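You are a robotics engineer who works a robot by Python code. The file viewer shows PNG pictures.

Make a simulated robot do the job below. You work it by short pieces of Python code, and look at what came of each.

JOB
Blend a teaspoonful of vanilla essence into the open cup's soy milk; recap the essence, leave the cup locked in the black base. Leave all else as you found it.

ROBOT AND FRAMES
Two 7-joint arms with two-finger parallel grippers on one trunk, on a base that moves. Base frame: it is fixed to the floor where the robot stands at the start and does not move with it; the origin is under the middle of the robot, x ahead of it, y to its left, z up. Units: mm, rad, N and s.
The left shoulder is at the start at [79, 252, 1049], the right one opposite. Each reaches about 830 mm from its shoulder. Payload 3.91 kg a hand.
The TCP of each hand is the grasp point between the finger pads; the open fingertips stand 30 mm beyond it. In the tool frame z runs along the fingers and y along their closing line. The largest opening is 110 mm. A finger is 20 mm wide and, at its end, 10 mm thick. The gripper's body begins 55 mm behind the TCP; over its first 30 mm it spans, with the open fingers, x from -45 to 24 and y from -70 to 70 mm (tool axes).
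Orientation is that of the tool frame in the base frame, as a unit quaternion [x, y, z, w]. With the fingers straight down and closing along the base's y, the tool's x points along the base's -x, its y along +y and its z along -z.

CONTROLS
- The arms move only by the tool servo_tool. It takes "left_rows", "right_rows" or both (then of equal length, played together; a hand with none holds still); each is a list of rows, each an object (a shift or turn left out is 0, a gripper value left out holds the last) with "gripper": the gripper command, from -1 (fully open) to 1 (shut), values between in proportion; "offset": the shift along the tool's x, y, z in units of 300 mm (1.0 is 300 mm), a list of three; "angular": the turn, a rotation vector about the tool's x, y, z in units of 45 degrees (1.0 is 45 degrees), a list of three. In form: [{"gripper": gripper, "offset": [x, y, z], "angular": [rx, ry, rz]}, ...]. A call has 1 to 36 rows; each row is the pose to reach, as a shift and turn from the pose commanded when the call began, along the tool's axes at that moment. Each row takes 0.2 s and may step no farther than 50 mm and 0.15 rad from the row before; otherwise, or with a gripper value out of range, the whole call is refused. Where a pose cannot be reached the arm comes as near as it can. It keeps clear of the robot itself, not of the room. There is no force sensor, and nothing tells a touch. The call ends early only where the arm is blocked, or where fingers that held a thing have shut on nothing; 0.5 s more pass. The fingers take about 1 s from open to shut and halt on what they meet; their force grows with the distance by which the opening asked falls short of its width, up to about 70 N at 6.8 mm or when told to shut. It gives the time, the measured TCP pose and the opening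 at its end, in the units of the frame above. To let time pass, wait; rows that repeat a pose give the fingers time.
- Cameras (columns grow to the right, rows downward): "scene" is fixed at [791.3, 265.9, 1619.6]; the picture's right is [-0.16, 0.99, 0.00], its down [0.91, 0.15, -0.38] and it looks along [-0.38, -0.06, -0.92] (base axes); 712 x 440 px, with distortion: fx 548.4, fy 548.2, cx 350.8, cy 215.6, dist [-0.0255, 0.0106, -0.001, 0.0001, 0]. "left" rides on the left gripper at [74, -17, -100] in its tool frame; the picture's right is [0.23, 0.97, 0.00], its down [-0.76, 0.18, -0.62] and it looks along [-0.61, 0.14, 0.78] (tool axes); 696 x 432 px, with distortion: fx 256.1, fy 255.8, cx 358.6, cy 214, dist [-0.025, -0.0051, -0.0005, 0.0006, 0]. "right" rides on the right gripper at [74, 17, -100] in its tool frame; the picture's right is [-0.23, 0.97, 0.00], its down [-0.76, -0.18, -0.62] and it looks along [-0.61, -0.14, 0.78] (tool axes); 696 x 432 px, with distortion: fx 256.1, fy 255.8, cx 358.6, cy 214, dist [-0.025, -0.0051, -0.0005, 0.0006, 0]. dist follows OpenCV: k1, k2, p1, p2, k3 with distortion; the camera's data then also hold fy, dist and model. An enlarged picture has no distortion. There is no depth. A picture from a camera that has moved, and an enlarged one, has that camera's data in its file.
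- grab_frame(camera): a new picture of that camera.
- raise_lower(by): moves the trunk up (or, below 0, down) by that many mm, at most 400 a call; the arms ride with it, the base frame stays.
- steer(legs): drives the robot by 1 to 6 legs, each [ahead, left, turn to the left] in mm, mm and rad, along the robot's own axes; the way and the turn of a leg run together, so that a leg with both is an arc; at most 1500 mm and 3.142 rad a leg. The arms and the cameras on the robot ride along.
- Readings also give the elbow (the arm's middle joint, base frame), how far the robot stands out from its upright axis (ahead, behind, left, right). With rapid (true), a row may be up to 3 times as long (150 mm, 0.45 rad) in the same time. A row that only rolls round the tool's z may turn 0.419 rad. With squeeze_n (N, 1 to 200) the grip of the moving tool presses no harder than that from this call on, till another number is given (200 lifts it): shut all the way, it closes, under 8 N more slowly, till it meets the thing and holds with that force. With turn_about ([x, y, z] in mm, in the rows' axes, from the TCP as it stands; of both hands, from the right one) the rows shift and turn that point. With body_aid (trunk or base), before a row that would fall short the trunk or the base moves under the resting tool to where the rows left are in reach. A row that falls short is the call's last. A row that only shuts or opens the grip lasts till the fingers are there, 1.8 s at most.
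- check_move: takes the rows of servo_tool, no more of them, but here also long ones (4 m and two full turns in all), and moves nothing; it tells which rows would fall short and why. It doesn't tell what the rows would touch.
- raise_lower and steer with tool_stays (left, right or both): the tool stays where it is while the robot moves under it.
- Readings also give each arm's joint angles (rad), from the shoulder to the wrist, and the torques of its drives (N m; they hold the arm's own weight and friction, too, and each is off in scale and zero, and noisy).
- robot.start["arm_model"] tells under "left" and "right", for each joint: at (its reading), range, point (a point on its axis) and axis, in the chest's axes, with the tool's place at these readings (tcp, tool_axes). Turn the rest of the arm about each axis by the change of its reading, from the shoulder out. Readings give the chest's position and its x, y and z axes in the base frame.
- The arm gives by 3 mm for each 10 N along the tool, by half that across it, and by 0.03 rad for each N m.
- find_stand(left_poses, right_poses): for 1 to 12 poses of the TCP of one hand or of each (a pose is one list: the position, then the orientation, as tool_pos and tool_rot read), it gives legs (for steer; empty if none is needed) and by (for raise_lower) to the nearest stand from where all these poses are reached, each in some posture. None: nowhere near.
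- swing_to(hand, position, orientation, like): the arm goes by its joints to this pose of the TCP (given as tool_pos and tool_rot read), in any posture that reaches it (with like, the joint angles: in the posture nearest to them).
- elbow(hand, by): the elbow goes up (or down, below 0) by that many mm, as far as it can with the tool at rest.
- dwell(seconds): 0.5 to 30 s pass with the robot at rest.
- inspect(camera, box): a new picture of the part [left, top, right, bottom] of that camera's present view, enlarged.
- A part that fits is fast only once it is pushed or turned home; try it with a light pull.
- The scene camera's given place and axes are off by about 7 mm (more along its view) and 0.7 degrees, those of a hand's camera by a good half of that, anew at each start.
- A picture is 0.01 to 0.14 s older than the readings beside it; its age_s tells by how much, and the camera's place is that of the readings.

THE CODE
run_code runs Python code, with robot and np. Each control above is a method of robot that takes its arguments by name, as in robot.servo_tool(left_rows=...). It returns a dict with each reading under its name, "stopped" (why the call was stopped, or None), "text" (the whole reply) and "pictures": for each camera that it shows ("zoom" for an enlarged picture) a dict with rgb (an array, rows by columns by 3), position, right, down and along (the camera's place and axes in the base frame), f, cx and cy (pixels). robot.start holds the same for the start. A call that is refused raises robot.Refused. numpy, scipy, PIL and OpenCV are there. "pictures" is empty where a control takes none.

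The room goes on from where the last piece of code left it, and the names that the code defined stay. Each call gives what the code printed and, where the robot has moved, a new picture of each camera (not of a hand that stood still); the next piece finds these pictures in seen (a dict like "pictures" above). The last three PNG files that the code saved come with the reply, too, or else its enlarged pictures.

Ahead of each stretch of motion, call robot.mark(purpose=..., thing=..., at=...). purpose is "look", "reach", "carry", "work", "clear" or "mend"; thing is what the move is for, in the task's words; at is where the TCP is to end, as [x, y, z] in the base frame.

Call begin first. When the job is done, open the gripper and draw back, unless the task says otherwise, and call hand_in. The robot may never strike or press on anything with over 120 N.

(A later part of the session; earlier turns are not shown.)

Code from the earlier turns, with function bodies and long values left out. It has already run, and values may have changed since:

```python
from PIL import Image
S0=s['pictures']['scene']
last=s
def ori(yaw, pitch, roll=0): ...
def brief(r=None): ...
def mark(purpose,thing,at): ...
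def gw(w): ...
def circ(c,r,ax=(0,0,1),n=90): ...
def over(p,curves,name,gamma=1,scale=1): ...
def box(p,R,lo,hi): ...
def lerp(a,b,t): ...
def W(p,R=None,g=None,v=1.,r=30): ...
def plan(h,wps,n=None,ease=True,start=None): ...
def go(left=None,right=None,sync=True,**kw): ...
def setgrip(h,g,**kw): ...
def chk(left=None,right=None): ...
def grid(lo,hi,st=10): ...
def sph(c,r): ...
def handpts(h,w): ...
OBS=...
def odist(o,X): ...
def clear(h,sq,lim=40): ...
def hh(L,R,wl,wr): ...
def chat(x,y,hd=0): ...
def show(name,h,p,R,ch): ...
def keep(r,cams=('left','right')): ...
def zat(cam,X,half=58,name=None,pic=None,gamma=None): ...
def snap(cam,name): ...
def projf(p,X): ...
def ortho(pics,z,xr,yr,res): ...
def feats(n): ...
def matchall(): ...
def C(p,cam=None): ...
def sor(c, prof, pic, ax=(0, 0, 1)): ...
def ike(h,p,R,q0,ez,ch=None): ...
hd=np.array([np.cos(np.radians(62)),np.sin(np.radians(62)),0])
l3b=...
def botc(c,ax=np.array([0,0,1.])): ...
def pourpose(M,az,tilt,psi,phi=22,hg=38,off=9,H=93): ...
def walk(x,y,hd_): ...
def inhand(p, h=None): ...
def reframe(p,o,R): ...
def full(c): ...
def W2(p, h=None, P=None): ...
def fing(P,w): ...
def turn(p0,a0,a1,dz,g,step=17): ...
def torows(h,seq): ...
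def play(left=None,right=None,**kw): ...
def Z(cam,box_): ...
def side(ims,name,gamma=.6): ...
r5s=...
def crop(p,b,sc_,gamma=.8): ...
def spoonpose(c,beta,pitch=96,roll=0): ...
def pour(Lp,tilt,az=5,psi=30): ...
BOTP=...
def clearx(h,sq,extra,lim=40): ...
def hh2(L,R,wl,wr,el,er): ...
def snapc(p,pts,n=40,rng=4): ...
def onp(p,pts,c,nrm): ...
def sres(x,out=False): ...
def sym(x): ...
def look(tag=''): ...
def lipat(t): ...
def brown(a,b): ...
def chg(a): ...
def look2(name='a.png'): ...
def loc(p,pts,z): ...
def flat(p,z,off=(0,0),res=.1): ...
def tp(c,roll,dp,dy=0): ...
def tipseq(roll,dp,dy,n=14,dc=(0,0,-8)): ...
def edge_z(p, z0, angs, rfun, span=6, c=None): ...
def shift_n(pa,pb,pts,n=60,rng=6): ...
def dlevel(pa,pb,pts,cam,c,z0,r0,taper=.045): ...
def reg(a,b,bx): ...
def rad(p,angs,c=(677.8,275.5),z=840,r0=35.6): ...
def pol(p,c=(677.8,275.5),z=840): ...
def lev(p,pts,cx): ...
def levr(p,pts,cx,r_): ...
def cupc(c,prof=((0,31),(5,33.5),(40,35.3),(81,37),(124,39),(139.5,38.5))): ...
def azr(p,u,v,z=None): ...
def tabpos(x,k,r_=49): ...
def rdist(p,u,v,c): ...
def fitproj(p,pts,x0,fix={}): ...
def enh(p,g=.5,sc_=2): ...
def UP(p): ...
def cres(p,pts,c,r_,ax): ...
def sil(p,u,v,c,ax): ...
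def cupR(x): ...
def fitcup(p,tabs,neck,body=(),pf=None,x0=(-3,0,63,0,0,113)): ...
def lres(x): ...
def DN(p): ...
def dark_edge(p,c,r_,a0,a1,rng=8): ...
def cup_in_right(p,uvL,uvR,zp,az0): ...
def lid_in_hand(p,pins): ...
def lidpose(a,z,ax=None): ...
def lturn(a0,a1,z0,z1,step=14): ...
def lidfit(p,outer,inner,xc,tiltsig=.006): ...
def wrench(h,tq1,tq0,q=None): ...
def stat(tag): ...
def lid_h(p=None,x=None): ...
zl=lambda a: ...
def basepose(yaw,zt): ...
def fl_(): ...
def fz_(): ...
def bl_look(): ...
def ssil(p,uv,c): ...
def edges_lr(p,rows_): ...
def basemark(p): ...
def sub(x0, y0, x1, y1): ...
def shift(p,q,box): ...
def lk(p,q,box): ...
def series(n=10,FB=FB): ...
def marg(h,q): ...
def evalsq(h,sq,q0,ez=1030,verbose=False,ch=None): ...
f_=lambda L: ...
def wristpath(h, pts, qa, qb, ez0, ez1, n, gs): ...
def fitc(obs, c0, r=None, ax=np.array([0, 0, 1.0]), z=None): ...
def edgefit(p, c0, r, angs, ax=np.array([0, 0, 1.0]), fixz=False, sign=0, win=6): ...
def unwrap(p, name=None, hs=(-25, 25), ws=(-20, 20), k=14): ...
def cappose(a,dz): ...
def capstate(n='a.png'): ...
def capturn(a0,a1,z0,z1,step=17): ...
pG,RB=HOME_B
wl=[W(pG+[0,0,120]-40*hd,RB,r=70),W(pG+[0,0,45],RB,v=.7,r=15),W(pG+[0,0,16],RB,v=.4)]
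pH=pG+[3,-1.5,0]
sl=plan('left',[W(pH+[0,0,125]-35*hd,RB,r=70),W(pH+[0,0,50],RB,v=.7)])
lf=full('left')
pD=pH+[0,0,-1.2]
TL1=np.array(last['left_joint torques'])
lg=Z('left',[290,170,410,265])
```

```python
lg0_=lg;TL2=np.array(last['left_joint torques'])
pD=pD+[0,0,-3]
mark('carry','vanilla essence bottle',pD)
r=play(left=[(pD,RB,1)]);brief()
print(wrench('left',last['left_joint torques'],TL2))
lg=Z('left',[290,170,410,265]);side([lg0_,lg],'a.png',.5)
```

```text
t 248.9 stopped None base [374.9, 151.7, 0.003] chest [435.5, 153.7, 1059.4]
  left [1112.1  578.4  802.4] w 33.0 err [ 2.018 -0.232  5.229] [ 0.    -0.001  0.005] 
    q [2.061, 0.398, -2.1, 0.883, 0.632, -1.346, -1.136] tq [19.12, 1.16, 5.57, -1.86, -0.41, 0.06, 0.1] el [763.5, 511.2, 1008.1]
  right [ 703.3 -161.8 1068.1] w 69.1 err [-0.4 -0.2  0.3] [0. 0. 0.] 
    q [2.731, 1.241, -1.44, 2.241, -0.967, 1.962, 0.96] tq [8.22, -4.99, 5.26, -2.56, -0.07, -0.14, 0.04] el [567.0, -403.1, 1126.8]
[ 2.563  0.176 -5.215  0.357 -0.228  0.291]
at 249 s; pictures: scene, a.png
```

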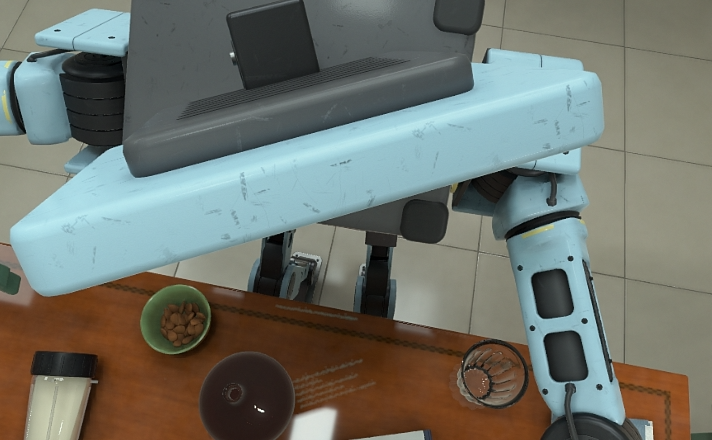

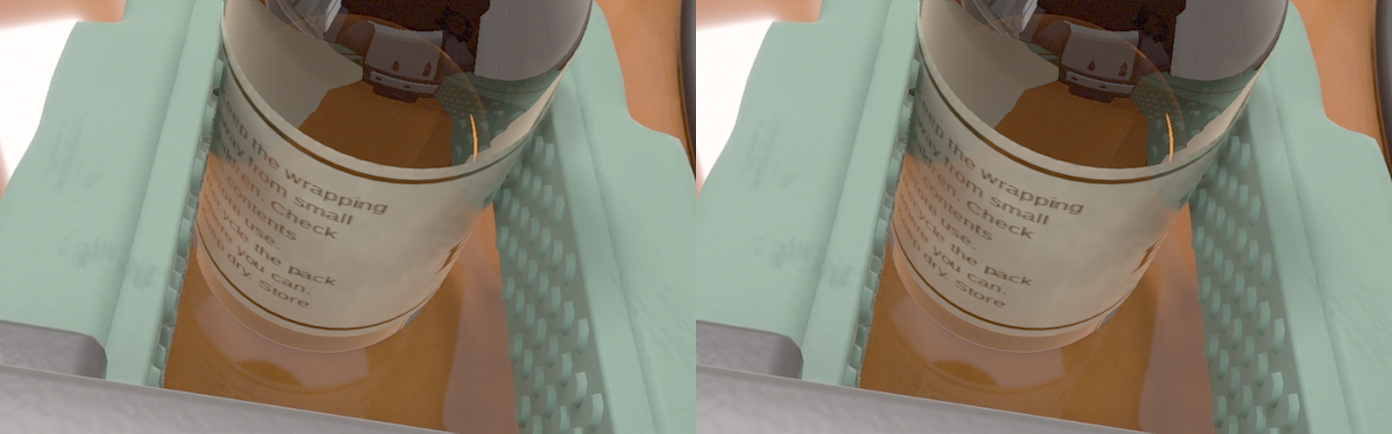

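```python
pR_=pD+[0,0,3.5];g58=gw(58)
END=(np.array([900.,340.,1050.]),ori(15,22))
sq=[(pR_,RB,1),(pR_,RB,g58)]+plan('left',[W(pR_-42*hd+[0,0,32],v=.45,r=15),W(pR_-105*hd+[0,0,130],v=.8,r=50),W(*END,gw(80))],start=(pR_,RB,g58))
OBS['bottle']=('c',1116,587,17,855)
print(clear('left',sq[1:]));chk(left=sq)
mark('clear','vanilla essence bottle',END[0])
r=play(left=sq);brief()
lf=full('left')
zb1=zat('left',np.array([1114,587,805.]),70);over(C(zb1),botc(np.array([1111,587.5,759.]))[:1],'a.png',.55,2)
zb2=zat('left',np.array([964,91,900.]),85);Image.fromarray(enh(zb2,.55)).save('b.png')
sf=full('scene');Image.fromarray(np.vstack([S0['rgb'][230:],sf['rgb'][230:]])).resize((1424,840)).save('c.png')
```

```text
{'dates': 12, 'book': 25, 'table': 22, 'bottle': 10}
left 16 rows: every row is in reach | clear {'dates': 12, 'book': 25, 'table': 22, 'bottle': -1}
t 255.2 stopped None base [374.9, 151.7, 0.003] chest [435.9, 153.8, 1059.3]
  left [ 899.3  340.4 1050.1] w 81.3 err [-0.7  0.4  0.1] [-0.001 -0.001  0.001] 
    q [2.697, 0.681, -1.88, 2.334, 0.775, -1.686, -1.257] tq [12.84, 0.56, 8.43, -1.9, -0.84, -0.13, -0.07] el [691.0, 595.2, 1182.1]
  right [ 703.6 -161.8 1068. ] w 69.1 err [-0.1 -0.2  0.2] [0. 0. 0.] 
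    q [2.731, 1.241, -1.44, 2.241, -0.967, 1.962, 0.96] tq [8.68, -5.23, 5.12, -2.79, -0.1, -0.12, 0.06] el [567.0, -403.1, 1126.8]
at 255 s; pictures: scene, left, a.png, b.png, c.png
```

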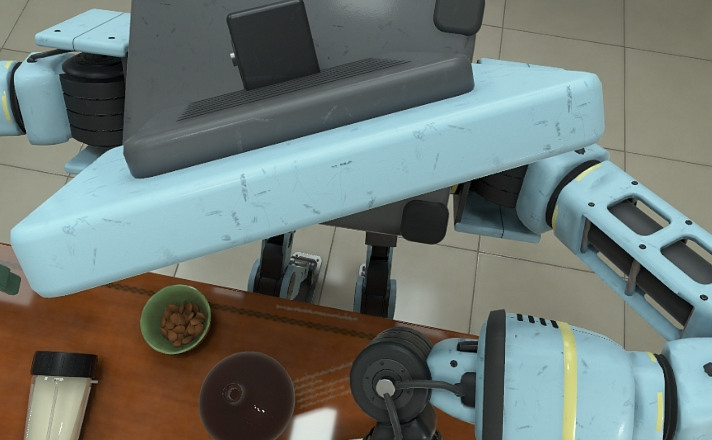

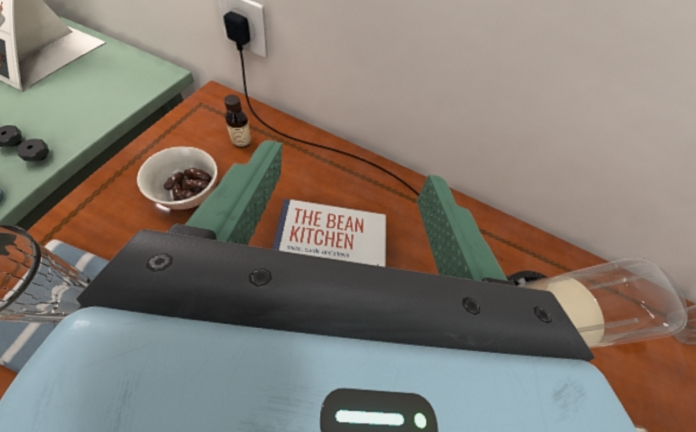

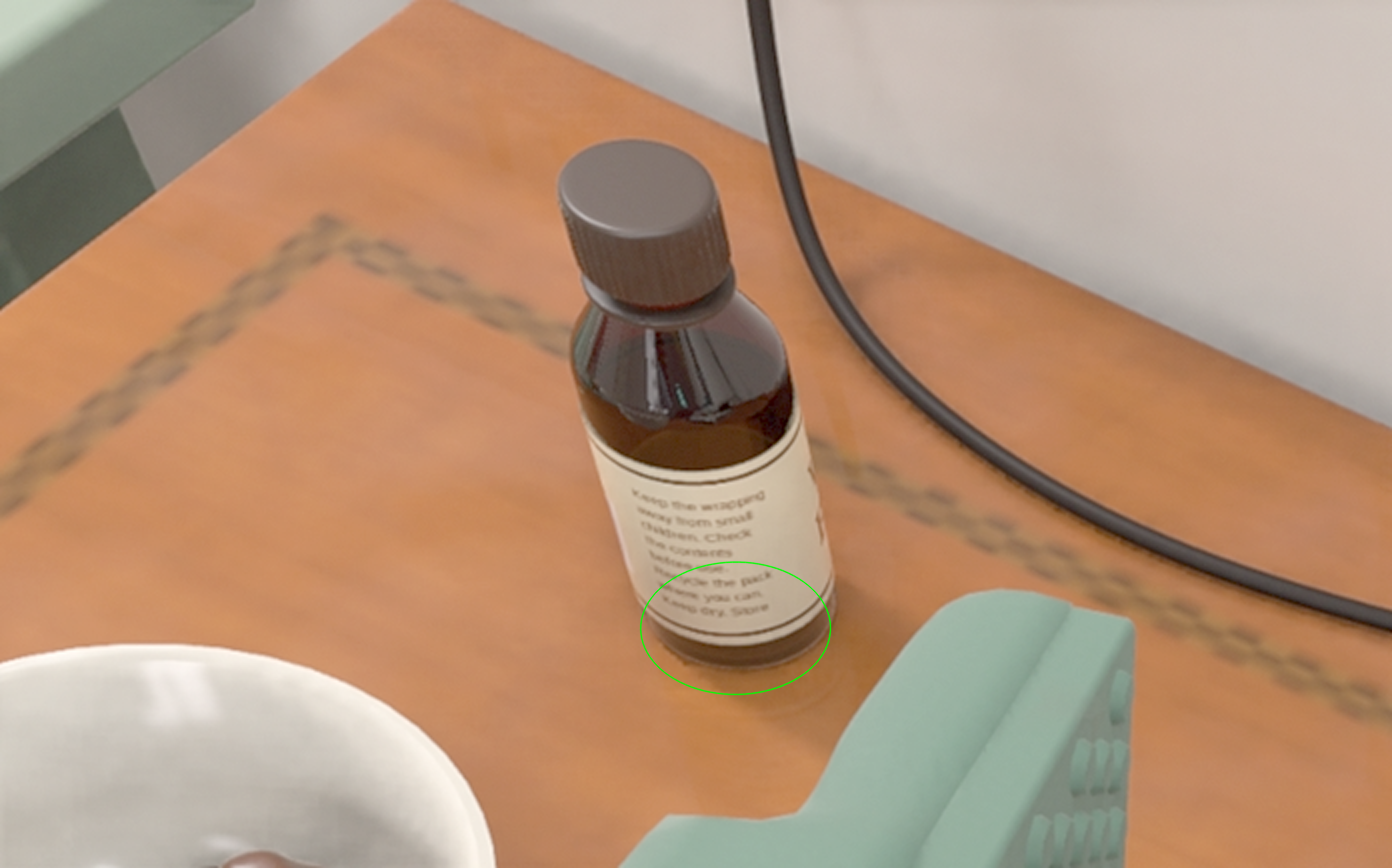

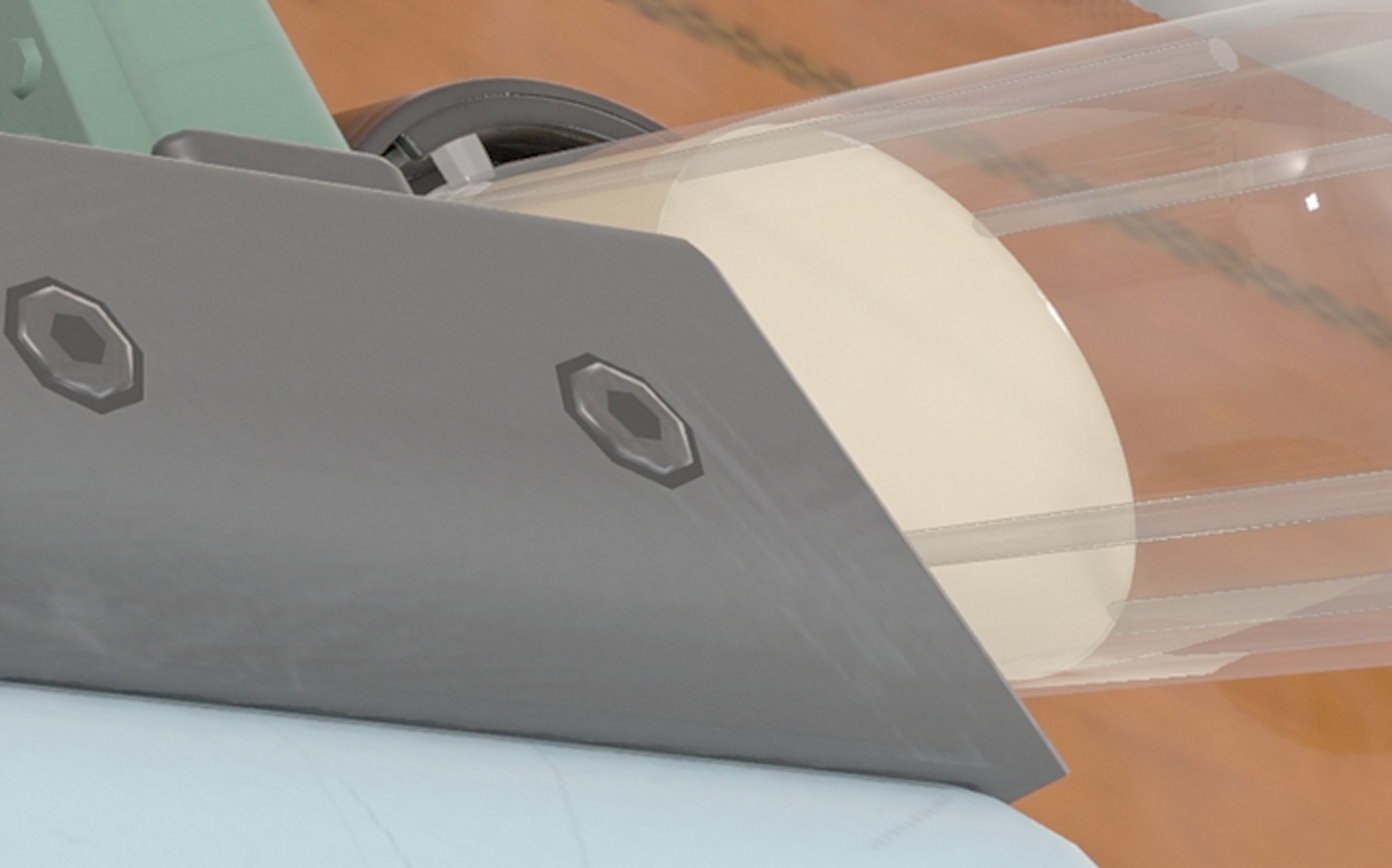

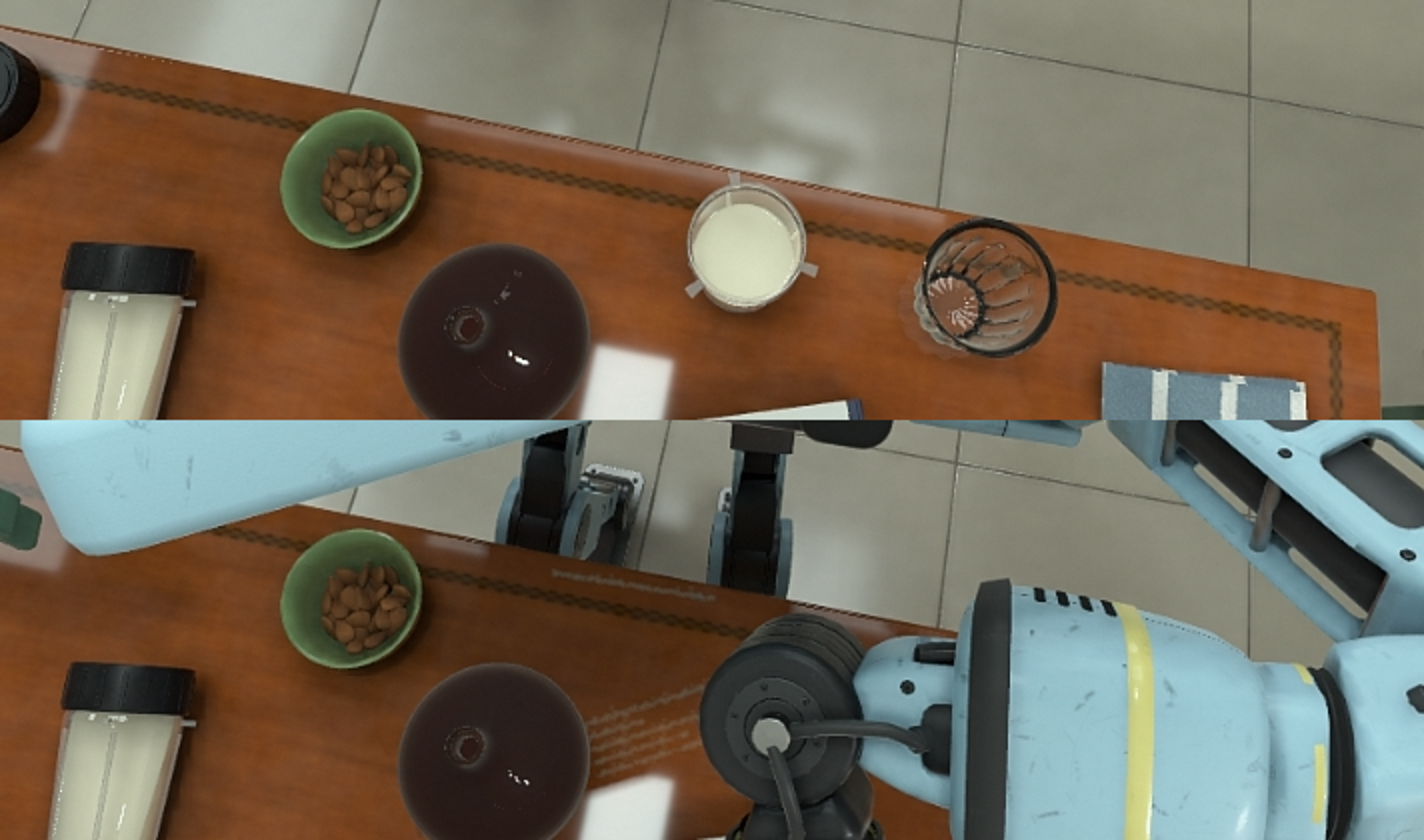

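```python
side([l3b,zb1],'a.png',.55)
sp=Z('right',[580,70,696,142]);side([r5s,sp],'b.png',.6)
```

```text
at 255 s; pictures: a.png, b.png
```

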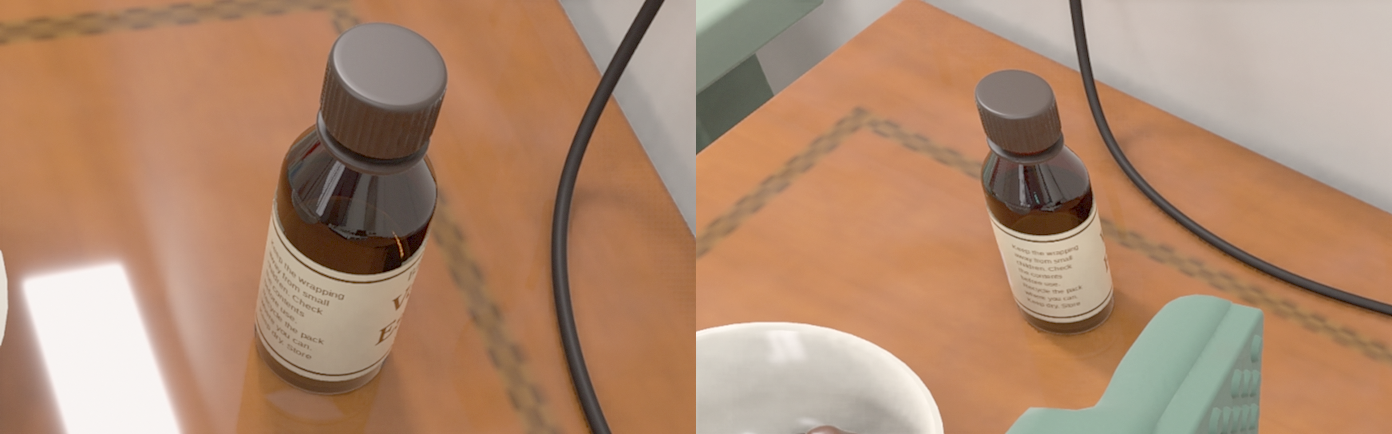

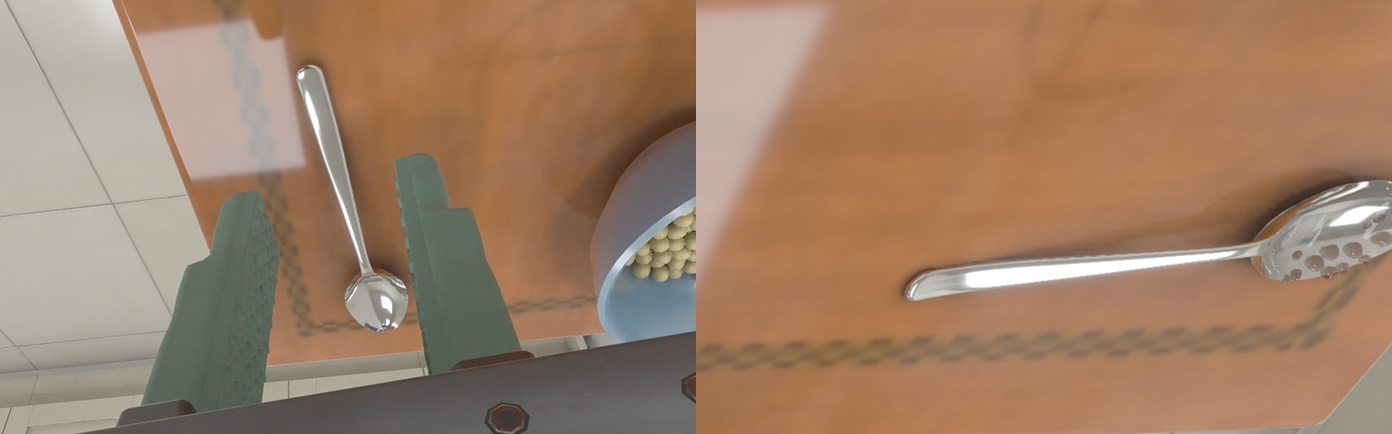

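Request:
hand_in()

```text
Handed in.
```

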